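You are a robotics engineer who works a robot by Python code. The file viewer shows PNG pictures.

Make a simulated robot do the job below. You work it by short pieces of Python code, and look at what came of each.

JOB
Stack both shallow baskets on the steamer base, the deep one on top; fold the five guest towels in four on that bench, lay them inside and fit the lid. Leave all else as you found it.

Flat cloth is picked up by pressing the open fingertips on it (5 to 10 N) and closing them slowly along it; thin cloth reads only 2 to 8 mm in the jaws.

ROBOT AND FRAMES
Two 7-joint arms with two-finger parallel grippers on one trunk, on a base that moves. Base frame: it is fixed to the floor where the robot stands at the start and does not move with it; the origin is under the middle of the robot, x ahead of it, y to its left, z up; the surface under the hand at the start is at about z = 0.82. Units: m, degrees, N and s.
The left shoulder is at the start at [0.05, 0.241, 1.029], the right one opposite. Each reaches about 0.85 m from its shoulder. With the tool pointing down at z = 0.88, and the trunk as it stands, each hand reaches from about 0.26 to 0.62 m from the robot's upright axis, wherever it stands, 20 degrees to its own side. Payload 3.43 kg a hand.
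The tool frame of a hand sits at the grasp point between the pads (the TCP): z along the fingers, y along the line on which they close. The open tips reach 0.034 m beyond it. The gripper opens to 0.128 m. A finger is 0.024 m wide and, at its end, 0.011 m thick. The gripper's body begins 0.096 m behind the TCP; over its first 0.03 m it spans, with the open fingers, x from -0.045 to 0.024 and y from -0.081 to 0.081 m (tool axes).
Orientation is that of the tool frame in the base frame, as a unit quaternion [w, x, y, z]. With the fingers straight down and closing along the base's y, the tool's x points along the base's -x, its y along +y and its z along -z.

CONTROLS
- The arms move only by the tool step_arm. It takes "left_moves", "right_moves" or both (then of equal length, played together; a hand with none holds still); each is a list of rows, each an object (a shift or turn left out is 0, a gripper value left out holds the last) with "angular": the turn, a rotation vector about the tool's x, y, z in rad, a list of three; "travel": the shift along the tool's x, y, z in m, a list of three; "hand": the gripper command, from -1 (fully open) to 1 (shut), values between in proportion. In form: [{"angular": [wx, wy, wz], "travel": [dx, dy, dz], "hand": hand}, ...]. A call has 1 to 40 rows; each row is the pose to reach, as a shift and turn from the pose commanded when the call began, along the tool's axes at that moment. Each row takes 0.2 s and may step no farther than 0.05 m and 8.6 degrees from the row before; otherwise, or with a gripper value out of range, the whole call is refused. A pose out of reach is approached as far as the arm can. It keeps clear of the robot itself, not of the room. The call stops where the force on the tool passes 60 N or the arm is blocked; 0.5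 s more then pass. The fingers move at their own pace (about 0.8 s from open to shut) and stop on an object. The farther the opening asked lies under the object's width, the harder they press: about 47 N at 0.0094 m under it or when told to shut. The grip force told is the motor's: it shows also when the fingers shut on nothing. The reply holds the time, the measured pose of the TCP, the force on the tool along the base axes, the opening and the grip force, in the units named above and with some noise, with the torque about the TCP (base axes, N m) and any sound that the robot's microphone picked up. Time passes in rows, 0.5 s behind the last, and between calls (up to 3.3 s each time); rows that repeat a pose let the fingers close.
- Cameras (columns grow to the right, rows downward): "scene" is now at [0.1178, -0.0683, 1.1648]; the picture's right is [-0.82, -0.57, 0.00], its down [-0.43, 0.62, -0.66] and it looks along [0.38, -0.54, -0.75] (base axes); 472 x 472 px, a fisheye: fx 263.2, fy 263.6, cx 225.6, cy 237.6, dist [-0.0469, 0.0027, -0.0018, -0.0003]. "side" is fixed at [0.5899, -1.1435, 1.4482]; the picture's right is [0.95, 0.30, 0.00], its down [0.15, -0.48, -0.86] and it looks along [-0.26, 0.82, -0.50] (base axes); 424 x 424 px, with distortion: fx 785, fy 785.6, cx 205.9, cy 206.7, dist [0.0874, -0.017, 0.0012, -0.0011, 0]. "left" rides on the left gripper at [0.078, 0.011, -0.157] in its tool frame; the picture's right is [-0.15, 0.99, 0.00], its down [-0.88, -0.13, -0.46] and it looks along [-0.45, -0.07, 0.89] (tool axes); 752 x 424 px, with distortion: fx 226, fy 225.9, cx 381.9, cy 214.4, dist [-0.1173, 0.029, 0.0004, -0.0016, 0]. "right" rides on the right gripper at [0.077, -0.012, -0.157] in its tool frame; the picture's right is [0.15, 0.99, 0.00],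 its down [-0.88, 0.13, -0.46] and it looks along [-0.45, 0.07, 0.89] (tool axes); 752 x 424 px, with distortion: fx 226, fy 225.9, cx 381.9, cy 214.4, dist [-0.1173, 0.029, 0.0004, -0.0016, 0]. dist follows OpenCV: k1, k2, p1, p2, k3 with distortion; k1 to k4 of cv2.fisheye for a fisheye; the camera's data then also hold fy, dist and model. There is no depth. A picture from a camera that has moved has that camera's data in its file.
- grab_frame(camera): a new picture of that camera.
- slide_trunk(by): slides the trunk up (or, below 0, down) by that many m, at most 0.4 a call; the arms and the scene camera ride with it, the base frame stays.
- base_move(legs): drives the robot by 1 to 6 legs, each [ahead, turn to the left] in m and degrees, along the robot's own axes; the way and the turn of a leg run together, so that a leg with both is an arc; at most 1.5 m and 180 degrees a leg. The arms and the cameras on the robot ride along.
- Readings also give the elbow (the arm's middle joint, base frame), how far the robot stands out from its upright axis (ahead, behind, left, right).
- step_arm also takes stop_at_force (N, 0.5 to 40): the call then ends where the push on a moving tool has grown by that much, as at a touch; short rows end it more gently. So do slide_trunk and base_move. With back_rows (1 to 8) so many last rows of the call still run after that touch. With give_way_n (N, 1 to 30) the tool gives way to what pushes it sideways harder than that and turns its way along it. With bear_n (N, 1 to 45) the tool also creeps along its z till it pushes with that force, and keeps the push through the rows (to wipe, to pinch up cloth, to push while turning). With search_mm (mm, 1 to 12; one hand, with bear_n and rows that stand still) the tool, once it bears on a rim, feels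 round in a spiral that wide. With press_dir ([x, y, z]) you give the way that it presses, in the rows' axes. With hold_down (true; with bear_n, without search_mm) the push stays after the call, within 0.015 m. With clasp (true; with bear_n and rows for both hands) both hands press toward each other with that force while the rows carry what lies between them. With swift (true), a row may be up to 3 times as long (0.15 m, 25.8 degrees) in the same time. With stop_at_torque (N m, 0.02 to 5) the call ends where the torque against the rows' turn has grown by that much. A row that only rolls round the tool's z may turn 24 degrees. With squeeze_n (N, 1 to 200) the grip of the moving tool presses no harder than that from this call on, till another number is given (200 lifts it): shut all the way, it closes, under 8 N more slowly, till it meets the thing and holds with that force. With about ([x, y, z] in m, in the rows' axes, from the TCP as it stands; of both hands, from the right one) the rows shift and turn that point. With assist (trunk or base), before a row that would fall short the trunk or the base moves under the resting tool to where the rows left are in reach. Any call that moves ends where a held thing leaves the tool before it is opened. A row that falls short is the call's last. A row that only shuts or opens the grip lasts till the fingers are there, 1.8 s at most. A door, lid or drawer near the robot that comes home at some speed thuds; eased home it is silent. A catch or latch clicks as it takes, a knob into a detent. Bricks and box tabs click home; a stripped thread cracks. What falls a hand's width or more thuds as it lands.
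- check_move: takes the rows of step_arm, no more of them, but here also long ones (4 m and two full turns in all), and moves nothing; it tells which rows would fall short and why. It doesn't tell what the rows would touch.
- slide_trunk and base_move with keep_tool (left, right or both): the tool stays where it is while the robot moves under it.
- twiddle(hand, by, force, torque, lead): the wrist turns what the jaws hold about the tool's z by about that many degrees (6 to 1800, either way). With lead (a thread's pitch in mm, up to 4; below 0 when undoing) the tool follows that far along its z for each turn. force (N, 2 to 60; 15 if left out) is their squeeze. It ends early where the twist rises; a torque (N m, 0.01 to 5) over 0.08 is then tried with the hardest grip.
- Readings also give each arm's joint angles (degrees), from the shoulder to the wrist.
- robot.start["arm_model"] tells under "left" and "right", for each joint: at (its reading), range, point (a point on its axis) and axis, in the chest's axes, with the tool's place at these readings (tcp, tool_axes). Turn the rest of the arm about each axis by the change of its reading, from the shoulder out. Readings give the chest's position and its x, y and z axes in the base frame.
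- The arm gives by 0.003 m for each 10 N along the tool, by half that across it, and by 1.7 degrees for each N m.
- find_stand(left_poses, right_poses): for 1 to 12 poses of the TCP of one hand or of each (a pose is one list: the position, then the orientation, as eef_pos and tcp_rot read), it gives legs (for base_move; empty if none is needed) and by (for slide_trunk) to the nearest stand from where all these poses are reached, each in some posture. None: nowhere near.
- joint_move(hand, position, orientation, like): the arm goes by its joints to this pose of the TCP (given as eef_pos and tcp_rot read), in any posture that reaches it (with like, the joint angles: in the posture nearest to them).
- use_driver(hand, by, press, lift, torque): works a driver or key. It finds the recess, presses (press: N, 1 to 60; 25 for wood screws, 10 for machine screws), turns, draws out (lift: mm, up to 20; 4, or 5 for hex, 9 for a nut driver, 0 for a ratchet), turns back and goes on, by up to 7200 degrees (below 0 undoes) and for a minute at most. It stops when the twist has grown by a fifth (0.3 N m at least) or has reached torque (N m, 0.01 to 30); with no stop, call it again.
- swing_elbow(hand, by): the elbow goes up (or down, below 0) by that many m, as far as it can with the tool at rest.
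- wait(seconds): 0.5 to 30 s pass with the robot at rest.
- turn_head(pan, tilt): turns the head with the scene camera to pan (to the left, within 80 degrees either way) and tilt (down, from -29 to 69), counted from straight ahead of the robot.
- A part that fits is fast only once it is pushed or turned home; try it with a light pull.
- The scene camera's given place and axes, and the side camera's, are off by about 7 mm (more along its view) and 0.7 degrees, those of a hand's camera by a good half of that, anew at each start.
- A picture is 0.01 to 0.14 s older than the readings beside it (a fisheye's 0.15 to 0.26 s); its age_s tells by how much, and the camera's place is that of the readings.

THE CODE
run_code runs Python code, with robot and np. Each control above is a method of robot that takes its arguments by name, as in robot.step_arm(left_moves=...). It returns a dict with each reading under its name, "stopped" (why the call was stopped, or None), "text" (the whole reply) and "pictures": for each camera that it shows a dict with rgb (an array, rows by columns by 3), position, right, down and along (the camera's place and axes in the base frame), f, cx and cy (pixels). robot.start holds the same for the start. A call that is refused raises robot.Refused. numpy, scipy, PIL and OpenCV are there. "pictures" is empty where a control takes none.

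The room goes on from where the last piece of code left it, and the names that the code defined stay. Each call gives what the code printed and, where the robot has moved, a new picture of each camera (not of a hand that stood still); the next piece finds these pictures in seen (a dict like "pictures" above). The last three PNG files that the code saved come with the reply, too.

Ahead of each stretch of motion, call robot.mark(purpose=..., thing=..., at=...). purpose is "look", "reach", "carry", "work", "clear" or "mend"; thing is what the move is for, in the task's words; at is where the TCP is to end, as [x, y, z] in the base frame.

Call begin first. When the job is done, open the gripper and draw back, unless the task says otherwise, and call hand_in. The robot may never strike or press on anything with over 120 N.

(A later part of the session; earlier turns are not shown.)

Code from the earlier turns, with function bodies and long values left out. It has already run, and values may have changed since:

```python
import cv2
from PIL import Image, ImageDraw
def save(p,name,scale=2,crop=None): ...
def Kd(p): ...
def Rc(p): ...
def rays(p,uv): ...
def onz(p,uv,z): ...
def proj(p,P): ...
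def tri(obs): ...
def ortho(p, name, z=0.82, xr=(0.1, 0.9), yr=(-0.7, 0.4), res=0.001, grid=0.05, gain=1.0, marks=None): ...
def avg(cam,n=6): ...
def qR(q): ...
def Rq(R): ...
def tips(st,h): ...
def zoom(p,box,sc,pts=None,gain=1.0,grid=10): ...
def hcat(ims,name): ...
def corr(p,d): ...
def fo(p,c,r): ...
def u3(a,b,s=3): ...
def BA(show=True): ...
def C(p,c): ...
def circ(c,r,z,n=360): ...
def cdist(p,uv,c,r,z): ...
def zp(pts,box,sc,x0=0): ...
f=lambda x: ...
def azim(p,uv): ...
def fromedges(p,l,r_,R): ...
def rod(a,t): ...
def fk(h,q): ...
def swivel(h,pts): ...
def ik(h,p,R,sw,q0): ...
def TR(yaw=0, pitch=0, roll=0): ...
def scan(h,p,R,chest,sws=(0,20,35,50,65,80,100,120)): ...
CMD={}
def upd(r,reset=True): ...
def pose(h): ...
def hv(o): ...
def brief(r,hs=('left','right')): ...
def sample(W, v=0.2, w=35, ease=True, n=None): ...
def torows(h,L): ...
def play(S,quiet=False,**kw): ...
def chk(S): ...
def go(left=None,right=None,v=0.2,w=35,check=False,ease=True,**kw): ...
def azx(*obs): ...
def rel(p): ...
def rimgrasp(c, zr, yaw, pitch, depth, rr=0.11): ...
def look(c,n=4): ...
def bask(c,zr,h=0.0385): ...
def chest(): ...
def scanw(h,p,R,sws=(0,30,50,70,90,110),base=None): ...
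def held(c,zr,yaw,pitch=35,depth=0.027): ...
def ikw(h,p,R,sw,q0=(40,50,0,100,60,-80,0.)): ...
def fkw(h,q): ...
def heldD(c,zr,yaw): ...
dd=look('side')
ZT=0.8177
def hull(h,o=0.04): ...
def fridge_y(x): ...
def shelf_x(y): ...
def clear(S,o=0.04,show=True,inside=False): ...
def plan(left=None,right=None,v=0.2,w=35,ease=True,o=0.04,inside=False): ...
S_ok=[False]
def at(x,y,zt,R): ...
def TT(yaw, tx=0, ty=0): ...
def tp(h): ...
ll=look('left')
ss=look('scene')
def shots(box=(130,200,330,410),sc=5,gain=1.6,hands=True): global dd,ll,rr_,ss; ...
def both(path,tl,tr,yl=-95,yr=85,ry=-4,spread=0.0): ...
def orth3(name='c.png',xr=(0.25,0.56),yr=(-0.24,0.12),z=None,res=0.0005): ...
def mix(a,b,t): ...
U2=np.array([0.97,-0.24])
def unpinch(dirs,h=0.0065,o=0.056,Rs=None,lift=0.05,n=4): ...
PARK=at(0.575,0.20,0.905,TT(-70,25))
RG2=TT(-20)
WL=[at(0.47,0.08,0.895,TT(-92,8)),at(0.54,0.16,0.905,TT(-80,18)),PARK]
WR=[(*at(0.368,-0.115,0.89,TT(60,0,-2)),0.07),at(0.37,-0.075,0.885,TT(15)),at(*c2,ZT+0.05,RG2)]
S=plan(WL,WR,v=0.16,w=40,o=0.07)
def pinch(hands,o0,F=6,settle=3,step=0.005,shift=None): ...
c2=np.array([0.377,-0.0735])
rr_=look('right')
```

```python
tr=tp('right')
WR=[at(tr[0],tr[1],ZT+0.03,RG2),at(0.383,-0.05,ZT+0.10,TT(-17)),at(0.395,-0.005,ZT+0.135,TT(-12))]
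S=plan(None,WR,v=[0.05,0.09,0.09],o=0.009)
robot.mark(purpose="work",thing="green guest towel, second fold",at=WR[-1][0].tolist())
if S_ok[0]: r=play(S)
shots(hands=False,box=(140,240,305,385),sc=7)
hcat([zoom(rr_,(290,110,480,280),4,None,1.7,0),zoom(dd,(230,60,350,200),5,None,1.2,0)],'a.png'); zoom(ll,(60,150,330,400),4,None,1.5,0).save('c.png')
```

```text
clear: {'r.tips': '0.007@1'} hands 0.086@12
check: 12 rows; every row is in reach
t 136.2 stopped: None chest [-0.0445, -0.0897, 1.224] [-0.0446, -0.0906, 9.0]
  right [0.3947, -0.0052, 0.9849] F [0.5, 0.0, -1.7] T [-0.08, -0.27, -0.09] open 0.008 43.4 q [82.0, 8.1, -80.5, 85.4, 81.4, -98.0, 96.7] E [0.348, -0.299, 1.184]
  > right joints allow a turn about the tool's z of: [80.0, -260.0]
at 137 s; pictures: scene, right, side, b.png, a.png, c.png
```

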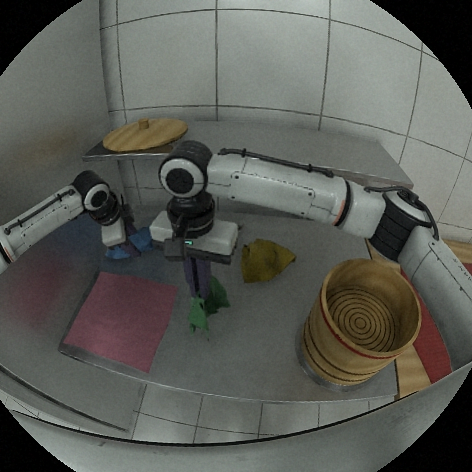

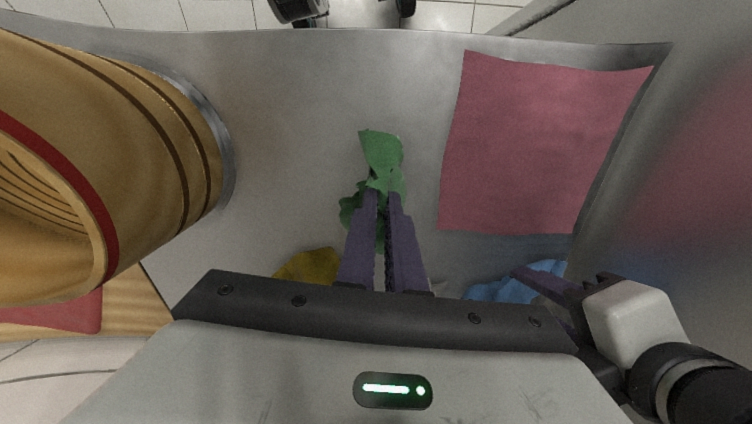

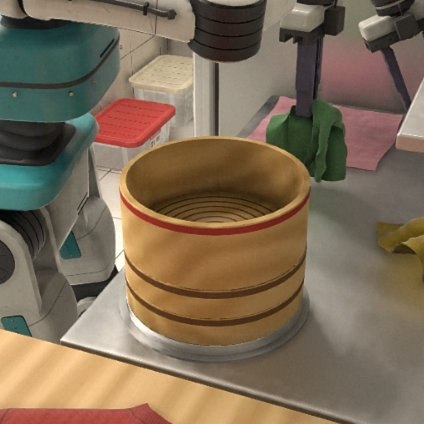

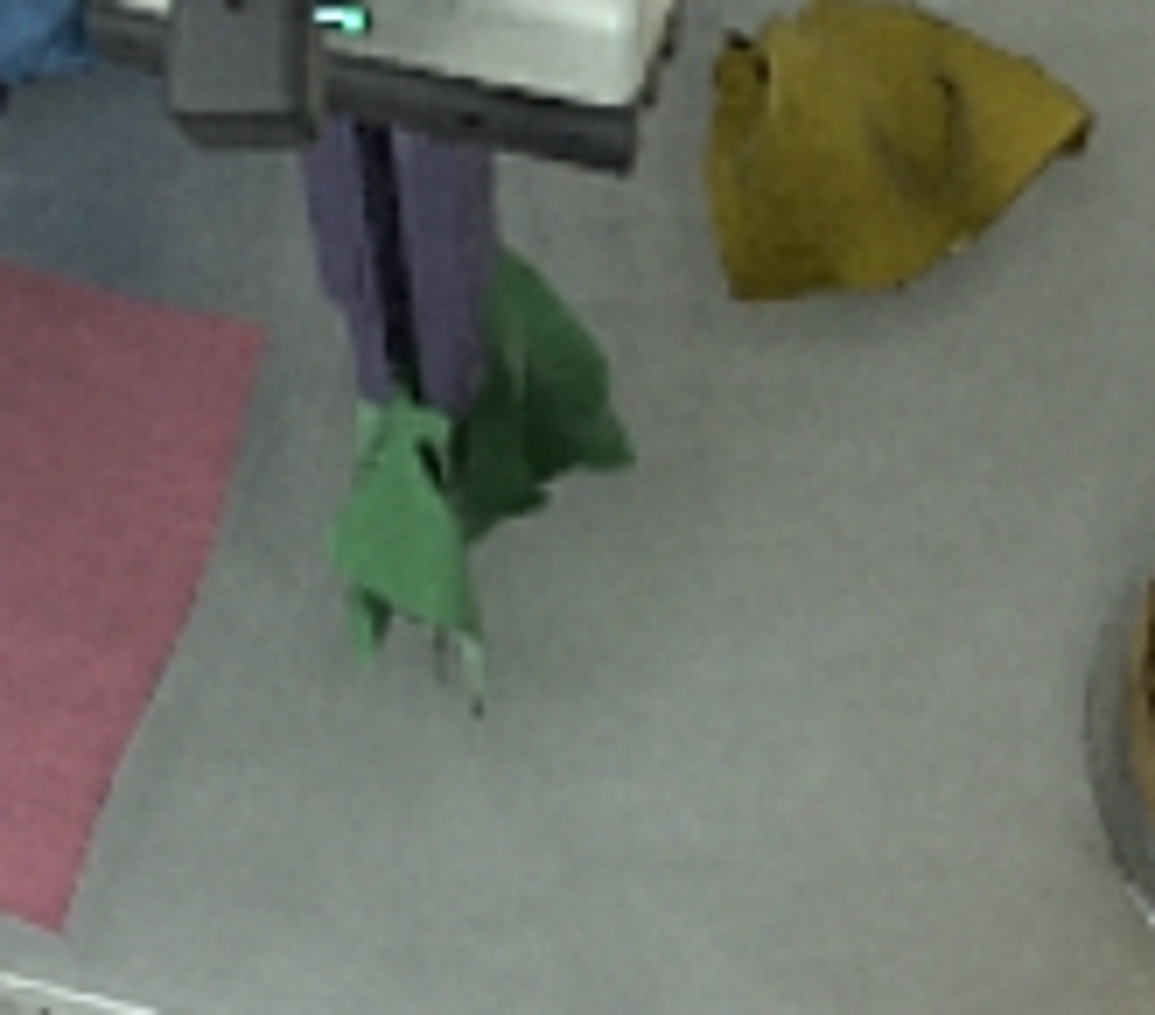

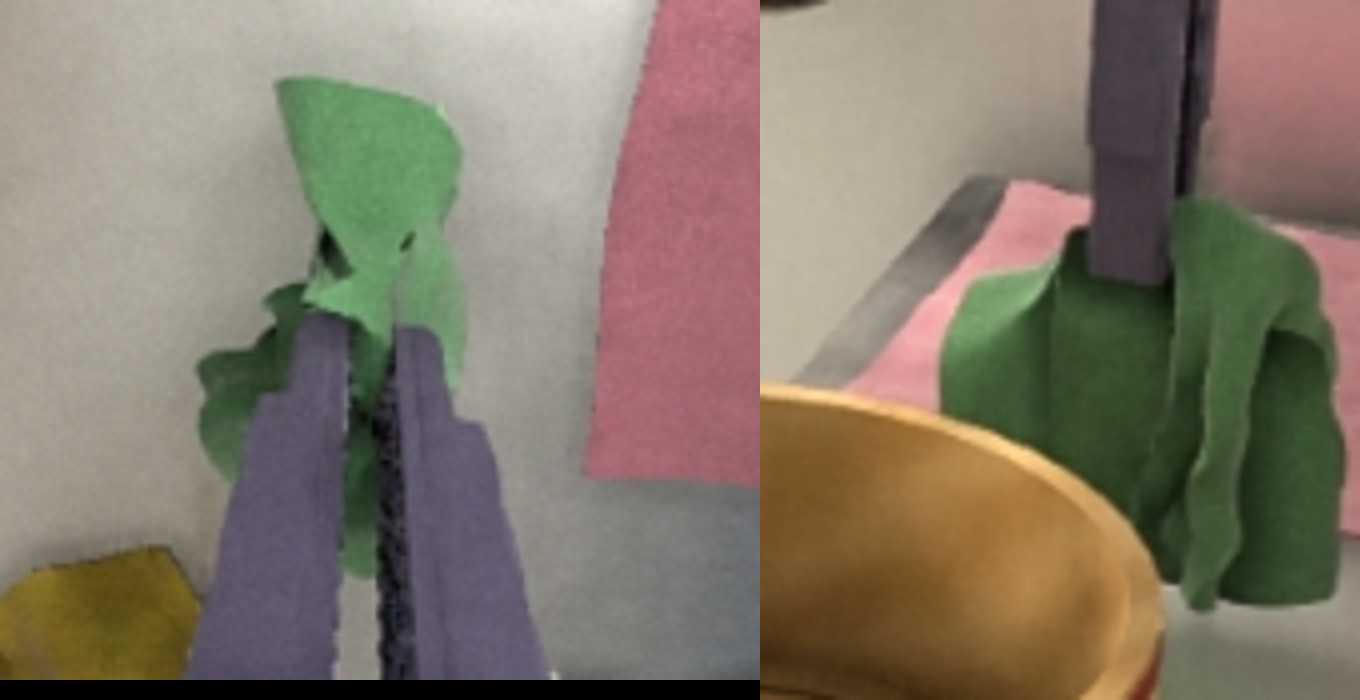

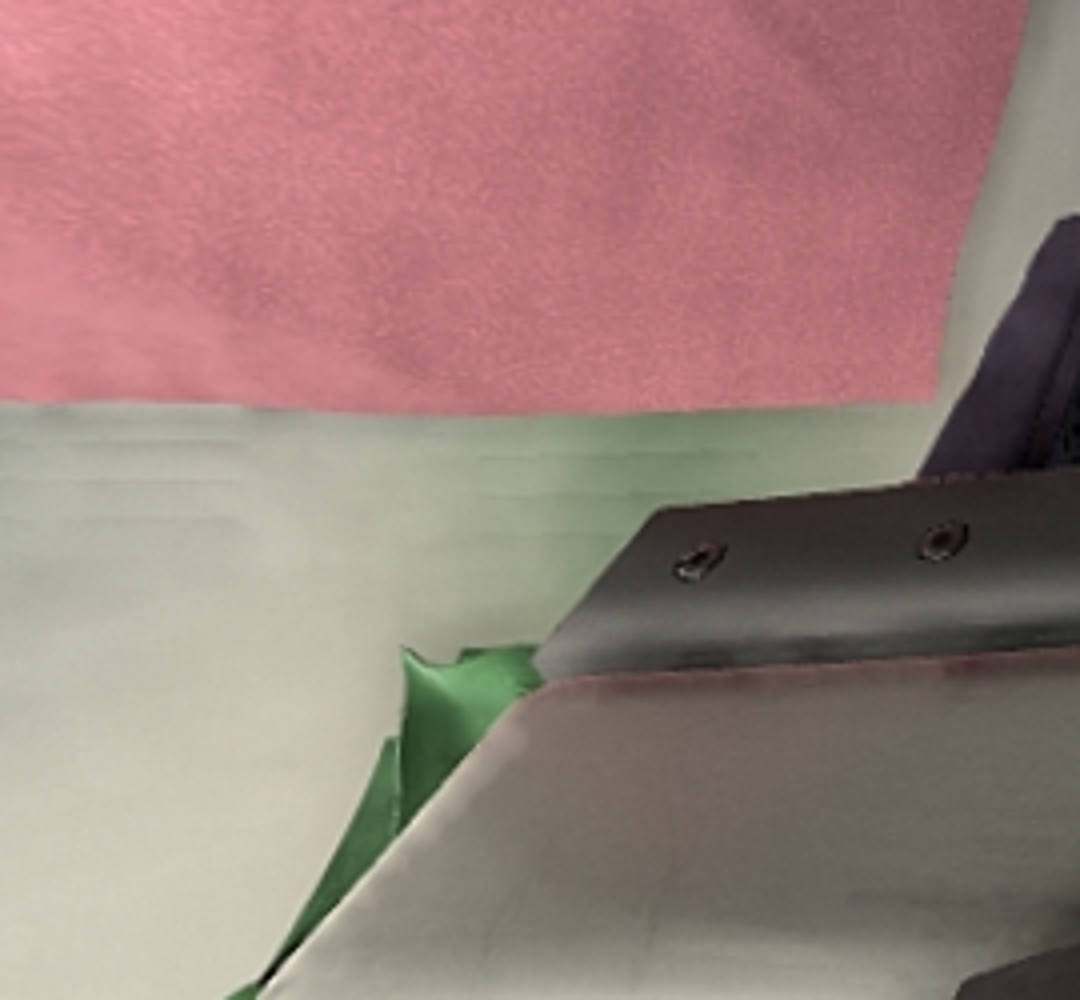

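```python
WR=[at(0.43,-0.025,ZT+0.135,TT(35)),at(0.465,-0.035,ZT+0.112,TT(82)),at(0.43,-0.032,ZT+0.072,TT(85,8)),at(0.39,-0.028,ZT+0.04,TT(85,18)),at(0.358,-0.025,ZT+0.018,TT(85,28))]
S=plan(None,WR,v=[0.12,0.12,0.07,0.07,0.07],w=40,o=0.009)
if S_ok[0]: r=play(S)
shots(hands=False,box=(140,240,305,385),sc=7)
hcat([zoom(rr_,(220,110,450,280),4,None,1.7,0),zoom(dd,(230,80,370,220),4.5,None,1.2,0)],'a.png')
```

```text
clear: {'r.shelf': '0.055@12', 'r.tips': '0.010@25'} hands 0.085@2
check: 25 rows; every row is in reach
t 142.7 stopped: None chest [-0.0446, -0.0898, 1.2241] [-0.0446, -0.0906, 9.0]
  right [0.3421, -0.0258, 0.8644] F [0.9, -2.5, -2.0] T [0.45, -0.25, 0.5] open 0.0085 45.0 q [73.9, 8.1, -105.1, 110.1, 43.5, -92.0, 31.3] E [0.337, -0.301, 1.133]
  > right joints allow a turn about the tool's z of: [200.0, -230.0]
at 143 s; pictures: scene, right, side, b.png, a.png
```

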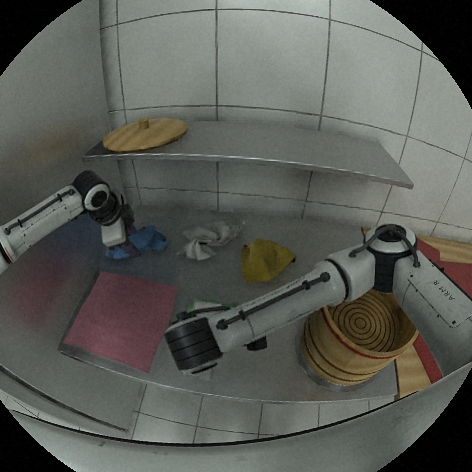

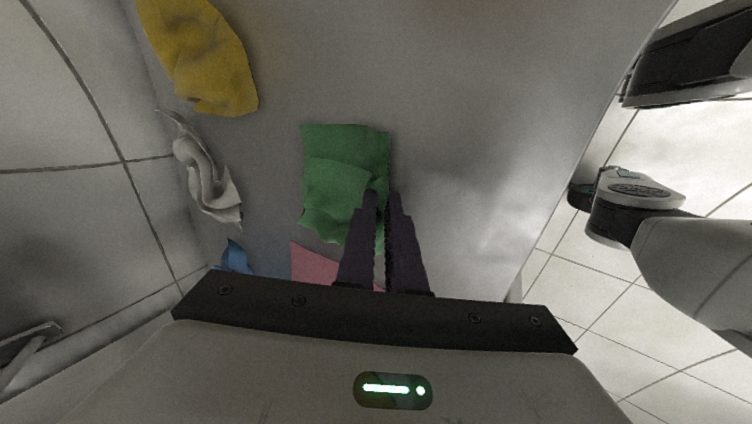

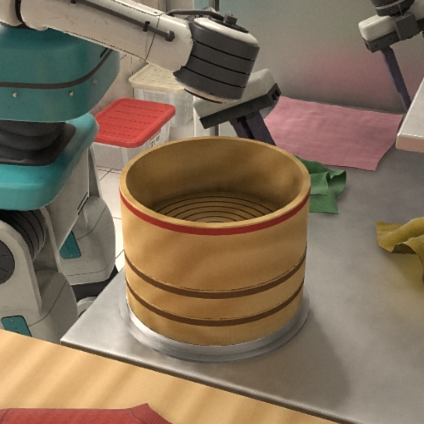

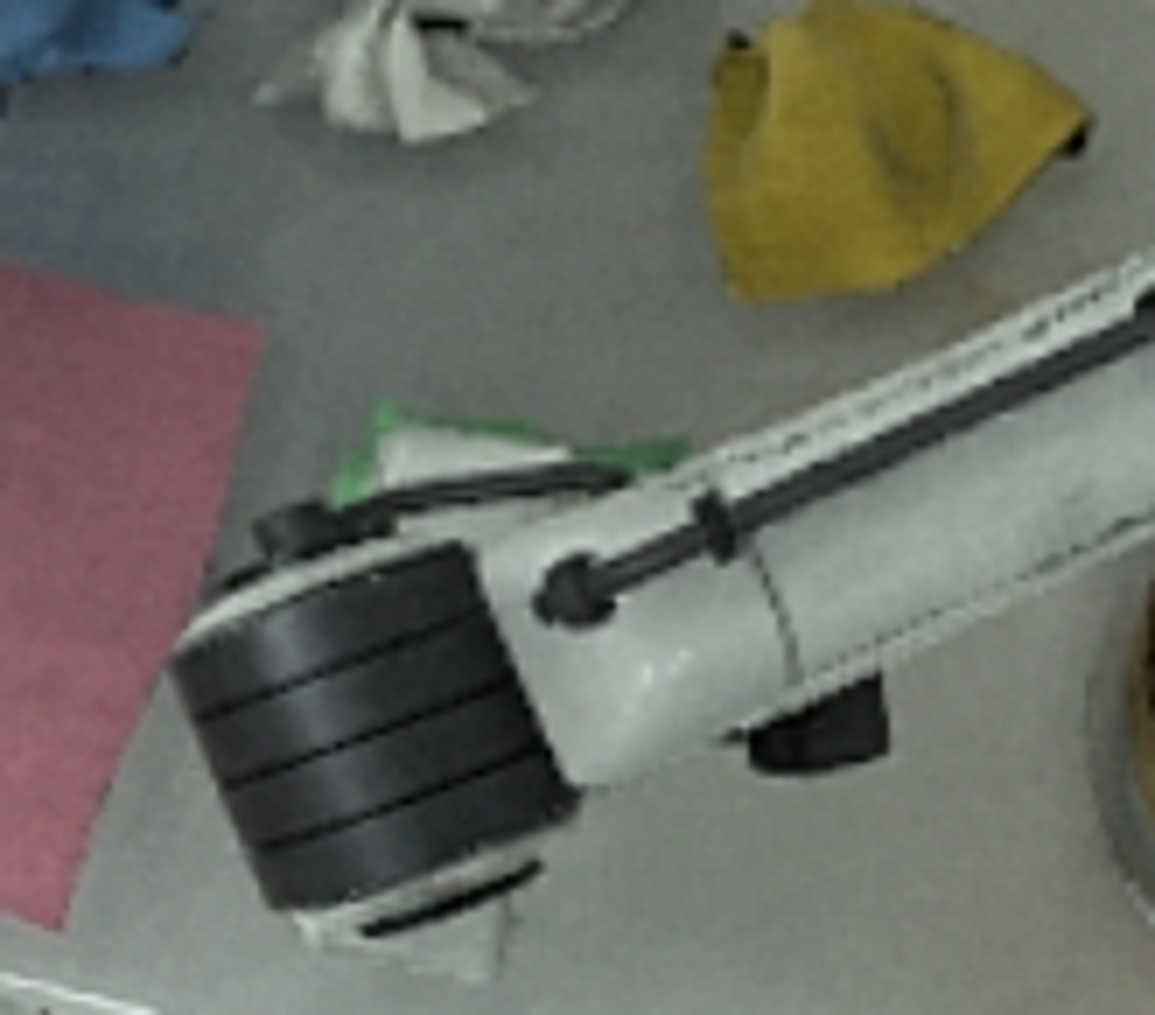

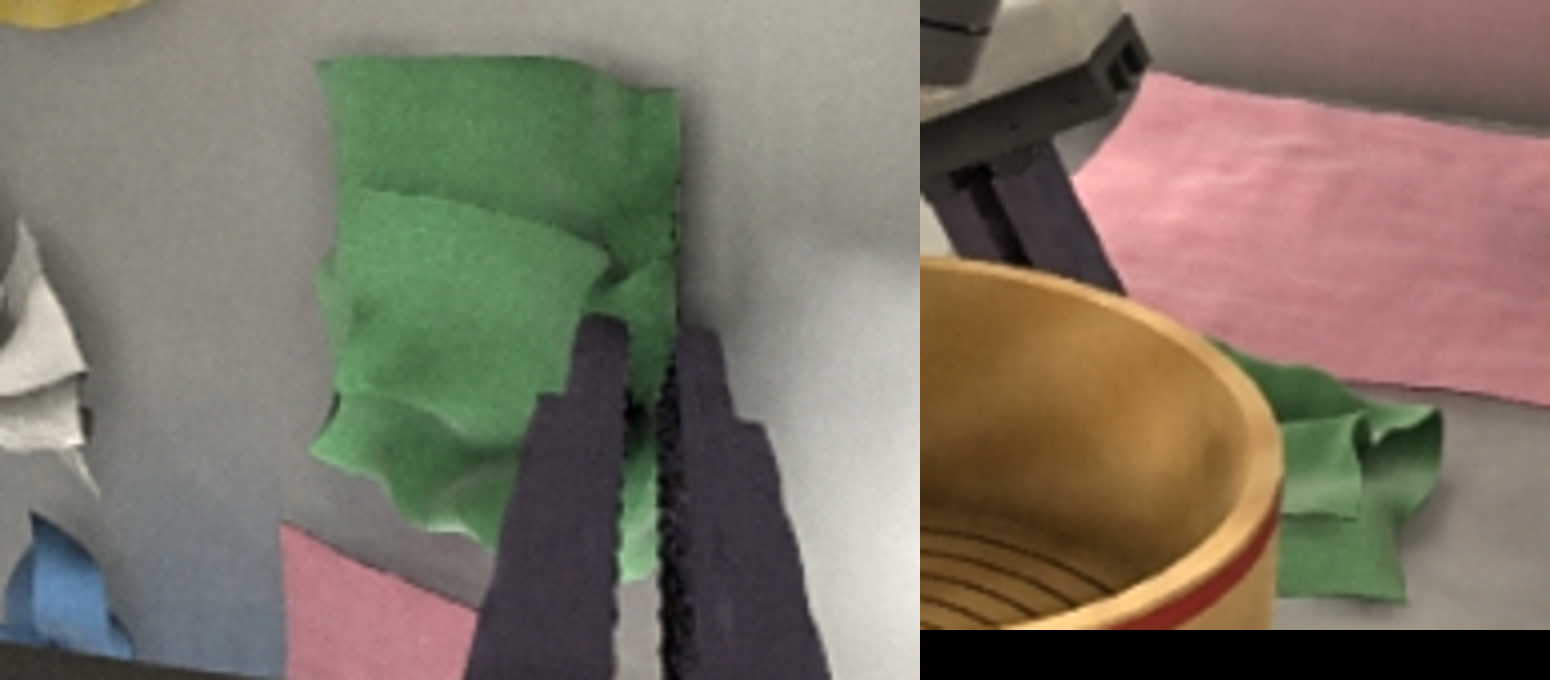

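```python
p,R=CMD['right']; tr=tp('right')
robot.mark(purpose="clear",thing="green guest towel, folded on the bench",at=[0.40,-0.02,0.91])
r=play({'right':[(p+[0,0,0.002],R,0.036)]*3},quiet=True)
WR=[(*at(tr[0]-0.025,tr[1]+0.002,ZT+0.032,TT(85,24)),0.036),at(0.335,-0.02,ZT+0.065,TT(70,15)),(*at(0.41,-0.01,ZT+0.06,TT(-5)),0.055)]
S=plan(None,WR,v=[0.05,0.1,0.12],w=42,o=0.036)
if S_ok[0]: r=play(S)
shots(hands=False,box=(160,260,285,365),sc=9)
zoom(rr_,(270,110,500,300),5.5,None,1.7,0).save('a.png')
hcat([ortho(p_,None,z=0.826,xr=(0.3,0.52),yr=(-0.14,0.1),res=0.0004,grid=0.02,gain=1.8) for p_ in(rr_,ss)],'c.png')
```

```text
clear: {'r.tips': '0.007@1'} hands 0.074@14
check: 15 rows; every row is in reach
t 146.9 stopped: None chest [-0.0446, -0.0897, 1.2242] [-0.0446, -0.0906, 9.0]
  right [0.4097, -0.0105, 0.9096] F [-0.2, 1.1, -2.0] T [-0.33, -0.24, -0.03] open 0.0554 0.1 q [67.0, 6.8, -73.6, 80.8, 65.3, -99.2, 82.3] E [0.328, -0.295, 1.108]
  > right joints allow a turn about the tool's z of: [100.0, -250.0]
at 147 s; pictures: scene, right, side, b.png, a.png, c.png
```

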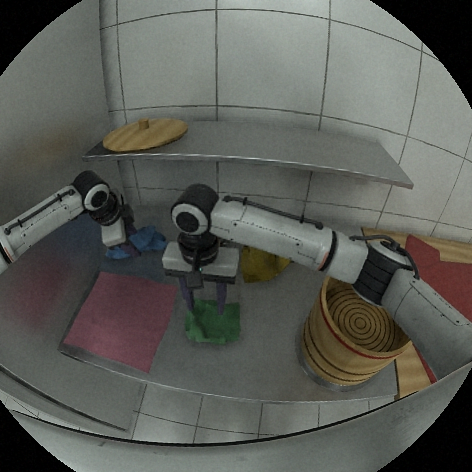

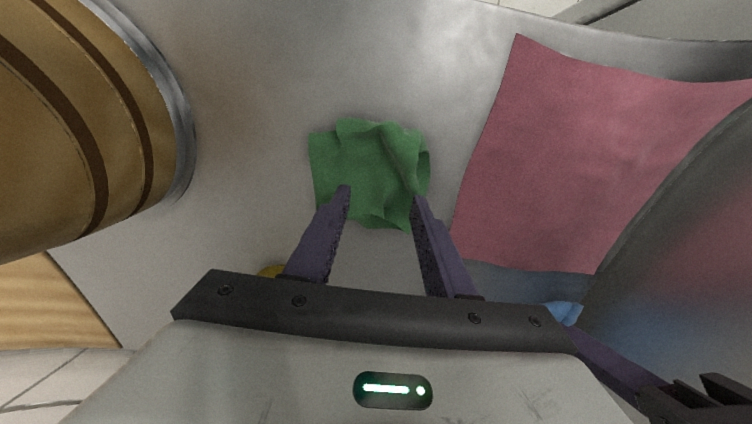

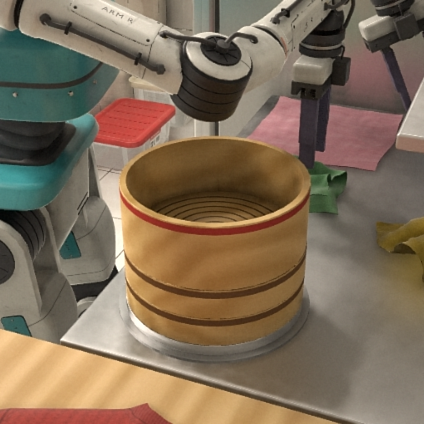

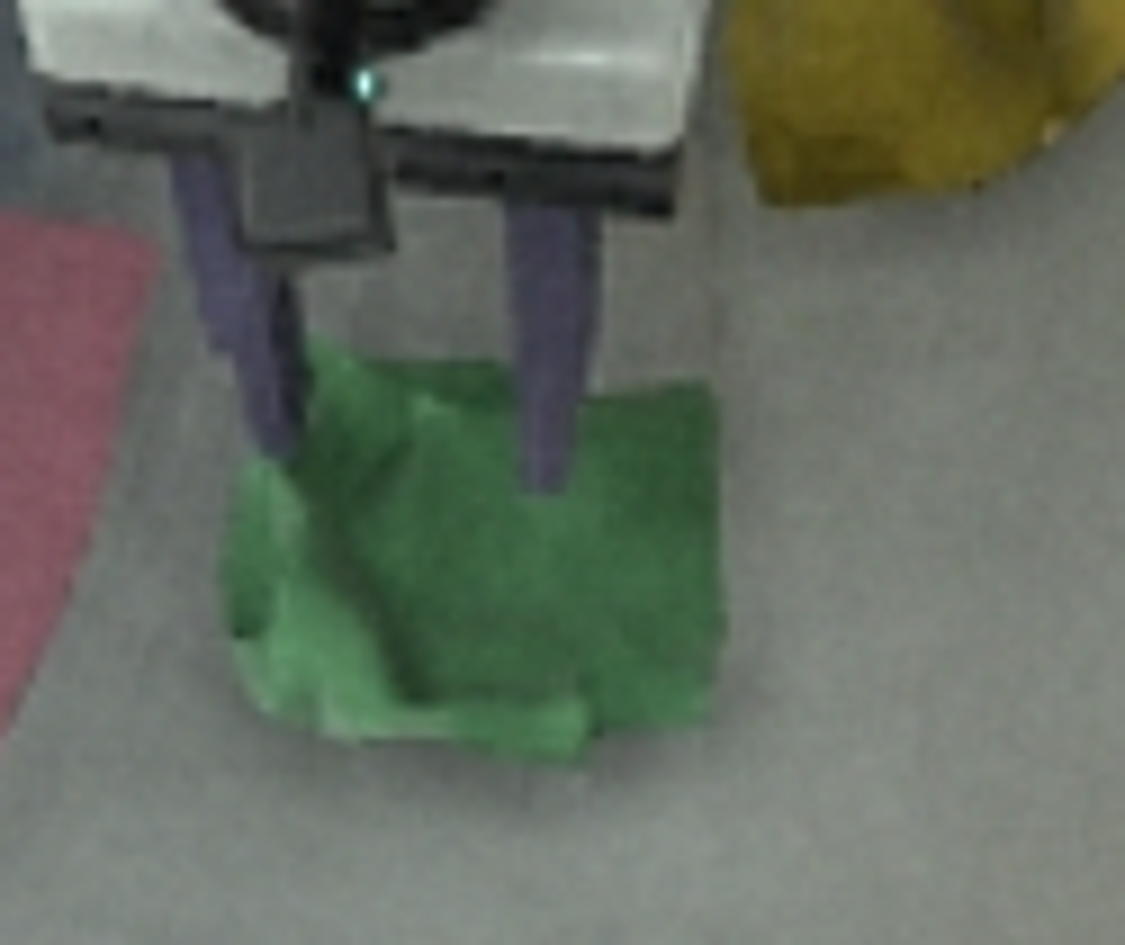

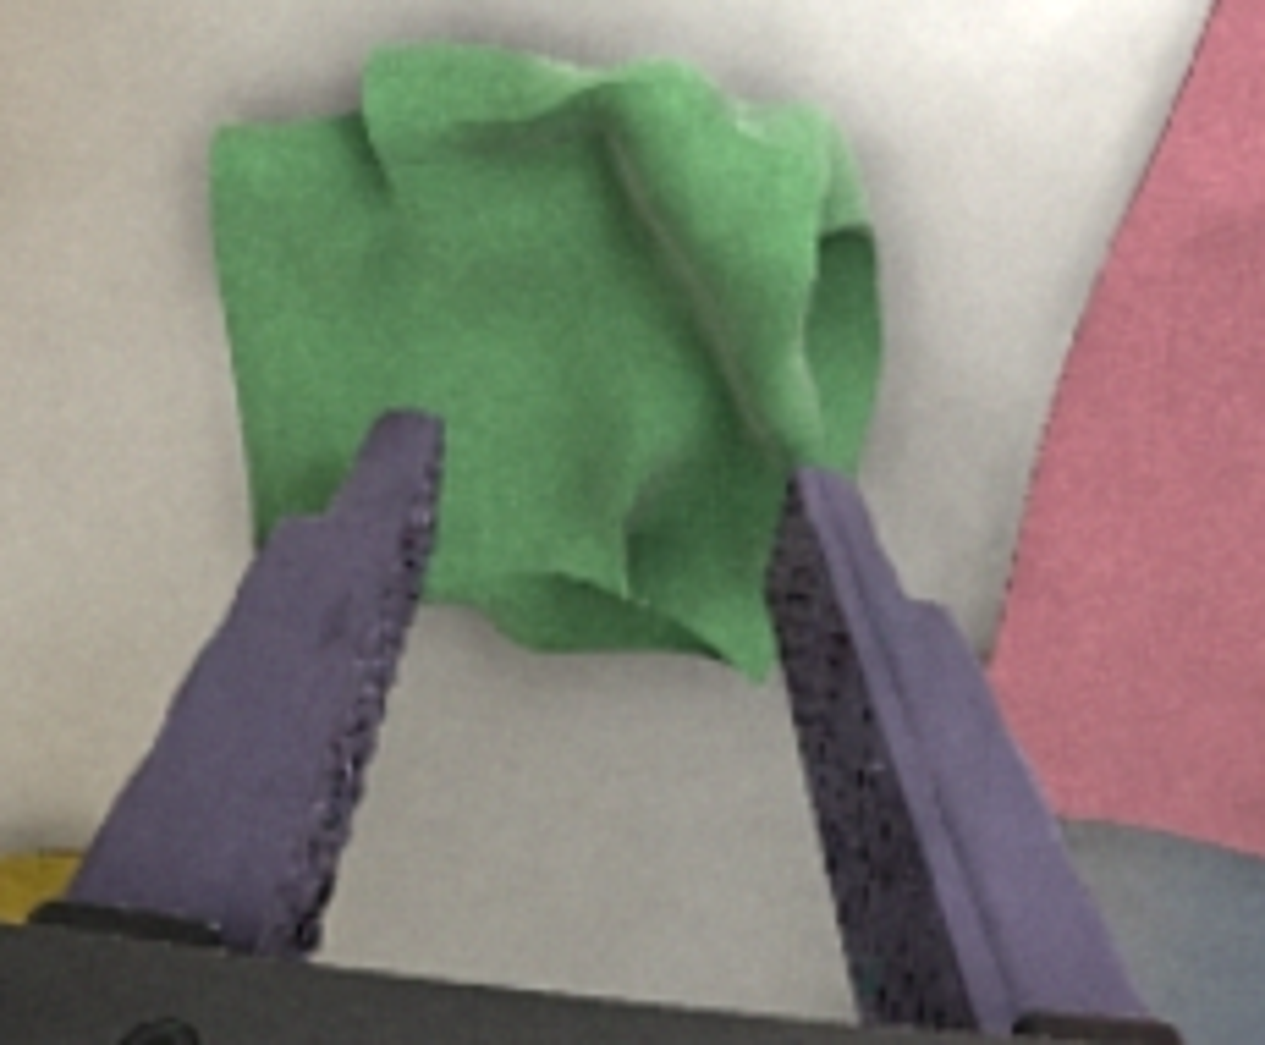

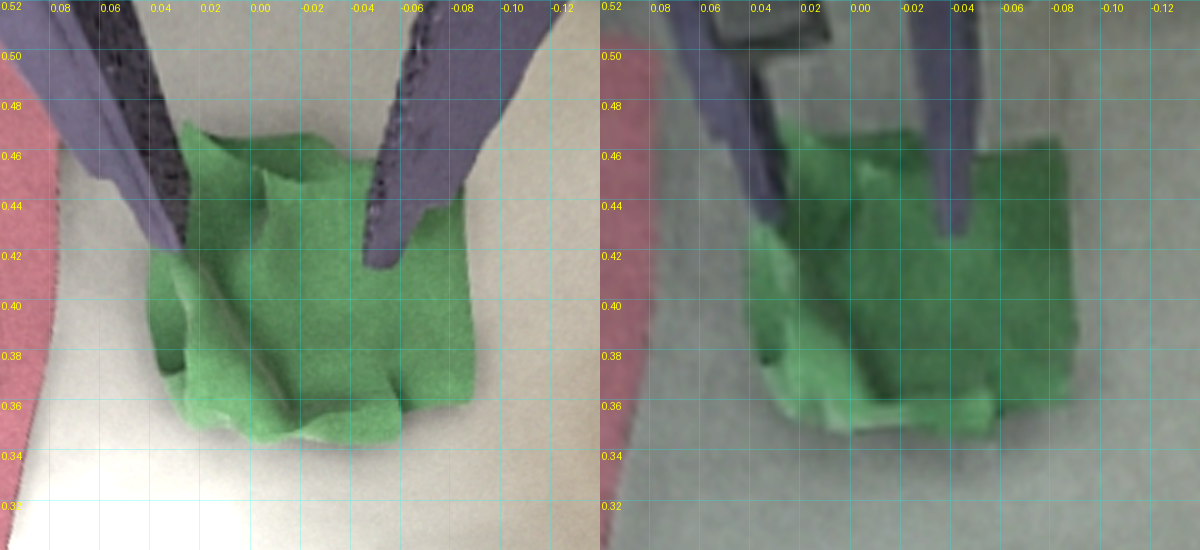

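```python
rr_=look('right',10); ss=look('scene',10); dd=look('side',8); ll=look('left',6)
print(tri([(rr_,(270+368/5.5-.5,110+65/5.5-.5)),(ss,(160+587/9-.5,260+755/9-.5))]))
print(tri([(rr_,(270+215/5.5-.5,110+130/5.5-.5)),(ss,(160+710/9-.5,260+718/9-.5))]))
print(tri([(rr_,(270+765/5.5-.5,110+682/5.5-.5)),(ss,(160+318/9-.5,260+342/9-.5))]))
def enh(p,box,sc,lo=1,hi=99.5,ch=None):
    a=p['rgb'][box[1]:box[3],box[0]:box[2]].astype(float); g=a.mean(2) if ch is None else a[...,ch]
    a=cv2.resize(g,None,fx=sc,fy=sc,interpolation=cv2.INTER_CUBIC); b=cv2.GaussianBlur(a,(0,0),sc*6)
    return Image.fromarray(np.clip(128+(a-b)/b*500,0,255).astype(np.uint8)).convert('RGB')
hcat([enh(rr_,(300,110,440,240),6,ch=1),zoom(dd,(295,145,365,225),9,None,1.3,0)],'a.png')
```

```text
(array([ 0.34617601, -0.05814749,  0.83076605]), [0.00024219498612371854, 0.00024219498612369474])
(array([ 0.35941672, -0.08774436,  0.82799173]), [0.00029332219282037246, 0.00029332219282040254])
(array([0.47755284, 0.02823773, 0.81551276]), [0.000448756346479836, 0.0004487563464798392])
at 147 s; pictures: a.png
```

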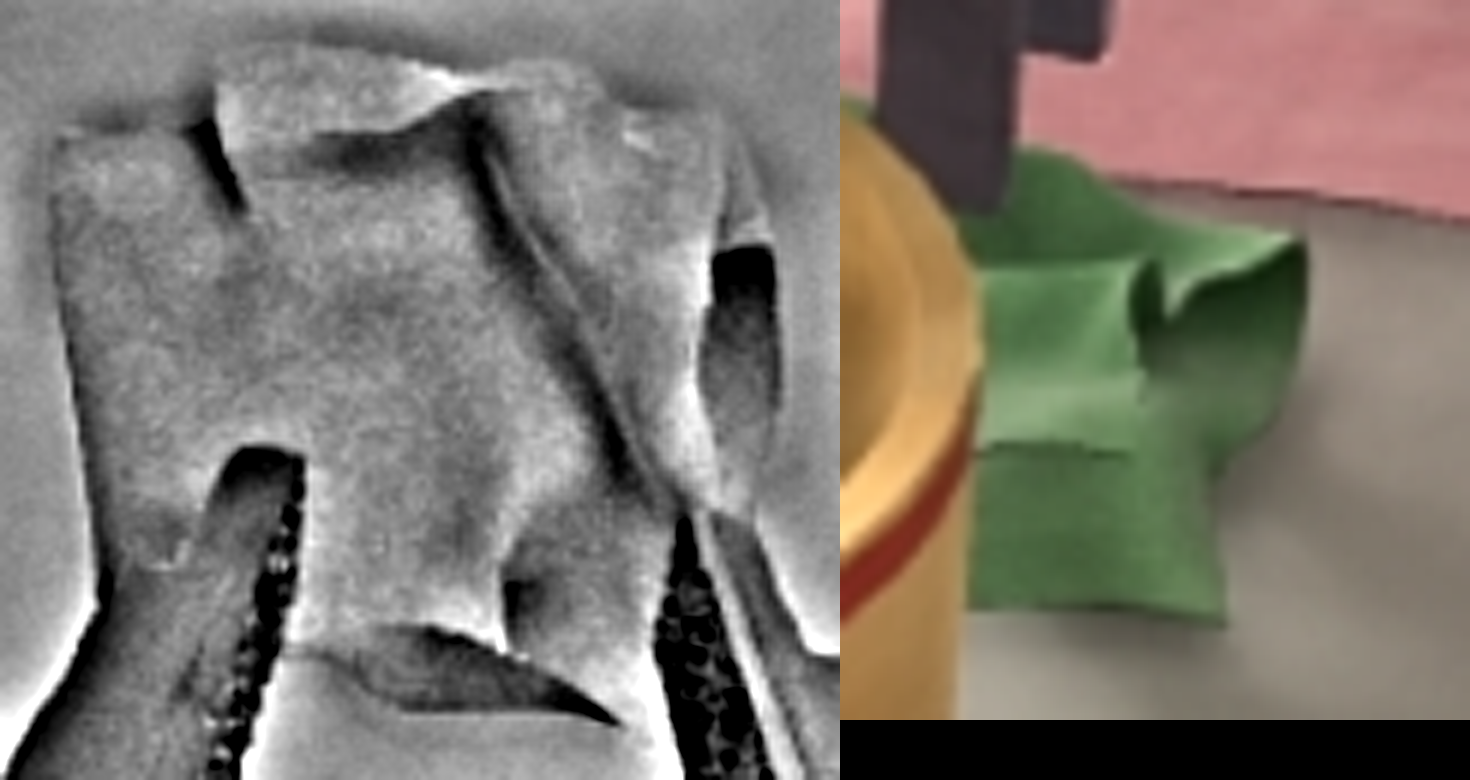

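```python
for z in(0.822,0.828,0.834): print(z,onz(dd,[(326.7,194.9),(337.5,214),(345.8,170.5),(329,180)],z).round(3).tolist())
print(onz(ss,[(160+712/9-.5,260+380/9-.5)],0.822))
print(tri([(rr_,(270+627/5.5-.5,110+595/5.5-.5)),(ss,(160+418/9-.5,260+400/9-.5)),(dd,(329,174))]))
```

```text
0.822 [[0.445, -0.033, 0.822], [0.471, -0.088, 0.822], [0.462, 0.06, 0.822], [0.44, 0.018, 0.822]]
0.828 [[0.446, -0.044, 0.828], [0.472, -0.098, 0.828], [0.463, 0.048, 0.828], [0.441, 0.007, 0.828]]
0.834 [[0.448, -0.054, 0.834], [0.473, -0.108, 0.834], [0.464, 0.037, 0.834], [0.443, -0.004, 0.834]]
[[ 0.46830946 -0.08474086  0.822     ]]
(array([ 0.44157048, -0.00621647,  0.84542449]), [0.0002868191323668844, 0.0008081426697369366, 0.0008415522253219488])
at 147 s; pictures: none, as the robot has not moved
```

```python
g=np.array([0.4355,-0.007]); Rg=TT(-5)
robot.mark(purpose="mend",thing="green guest towel, open the uneven fold",at=[*g.tolist(),0.862])
S=sample({'right':[(*at(*g,ZT+0.04,Rg),0.033),at(*g,ZT+0.010,Rg)]},[0.06,0.05])
p,R=S['right'][-1][:2]; S['right']+=[(p,R,0.0)]*2
r=play(S)
rr_=look('right'); zoom(rr_,(290,110,480,280),5,None,1.7,0).save('a.png')
```

```text
t 149.9 stopped: None chest [-0.0447, -0.0898, 1.2249] [-0.0446, -0.0906, 9.0]
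  right [0.4353, -0.0083, 0.8601] F [0.0, 0.1, 1.8] T [0.02, -0.35, -0.11] open 0.0025 47.3 q [65.0, 4.8, -76.7, 70.6, 63.0, -91.7, 76.0] E [0.322, -0.285, 1.098]
  > left_mean force: [-0.75, -0.58, -0.18]
  > right_mean force: [0.01, 0.04, 1.86]
  > right joints allow a turn about the tool's z of: [120.0, -250.0]
at 150 s; pictures: scene, right, side, a.png
```

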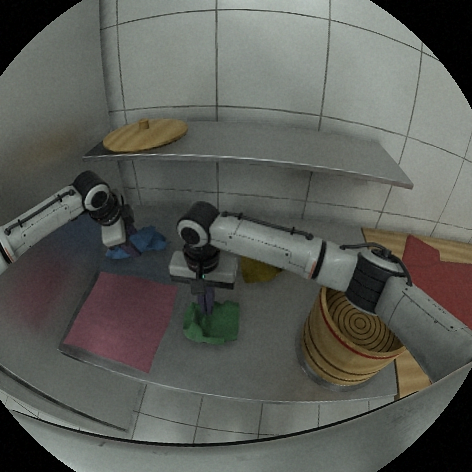

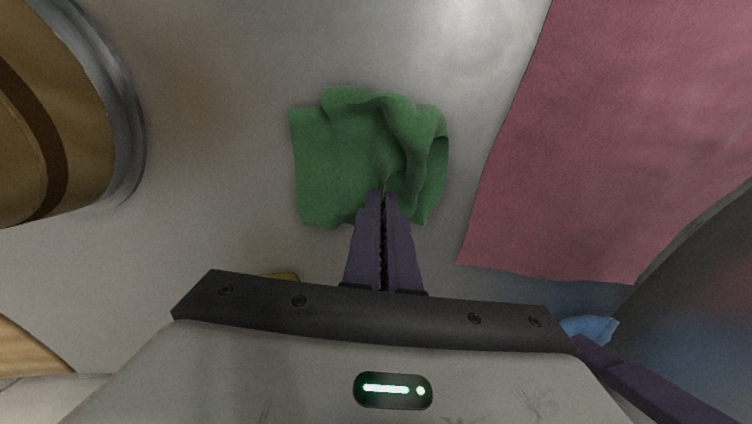

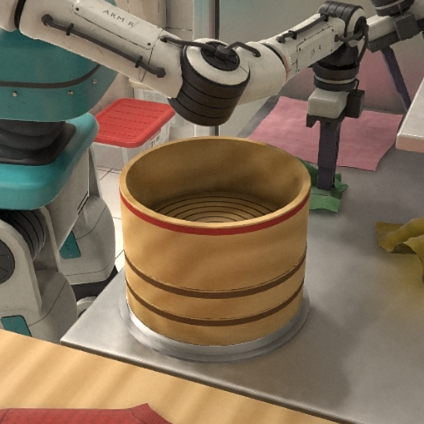

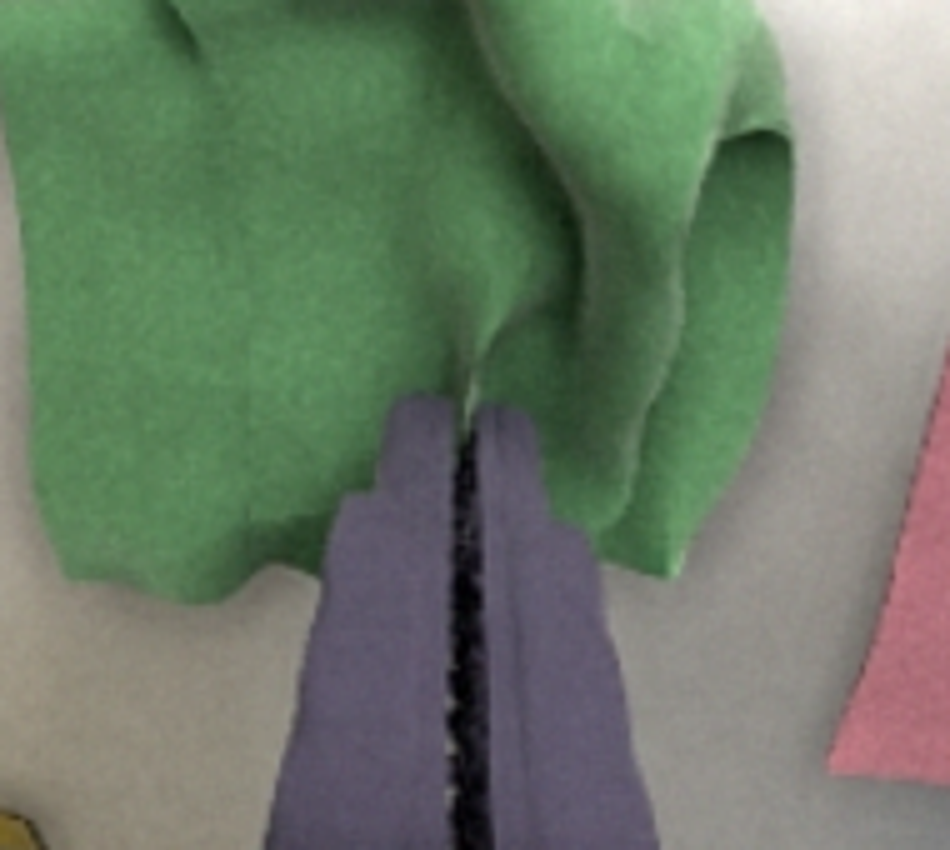

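```python
tr=tp('right')
WR=[at(tr[0]-0.003,tr[1],ZT+0.05,TR(-5,3)),at(0.42,-0.04,ZT+0.19,TR(8,25)),at(0.46,-0.07,ZT+0.325,TR(20,50))]
S=plan(None,WR,v=[0.07,0.15,0.15],o=0.004)
robot.mark(purpose="mend",thing="green guest towel, let it hang open",at=WR[-1][0].tolist())
if S_ok[0]: r=play(S)
shots(hands=False,box=(140,160,305,365),sc=5)
hcat([zoom(rr_,(290,30,480,250),4,None,1.7,0),zoom(dd,(250,0,400,200),4.5,None,1.2,0)],'a.png')
```

```text
clear: {'r.tips': '0.015@1'} hands 0.074@1
check: 14 rows; every row is in reach
t 153.1 stopped: None chest [-0.0445, -0.0899, 1.2209] [-0.0446, -0.0906, 9.0]
  right [0.4366, -0.0788, 1.1636] F [-1.1, -3.8, -2.0] T [0.39, -0.63, 0.51] open 0.0025 47.3 q [94.4, 32.0, -73.7, 127.7, 54.7, -95.1, 78.3] E [0.332, -0.426, 1.248]
  > right joints allow a turn about the tool's z of: [110.0, -290.0]
at 154 s; pictures: scene, right, side, b.png, a.png
```

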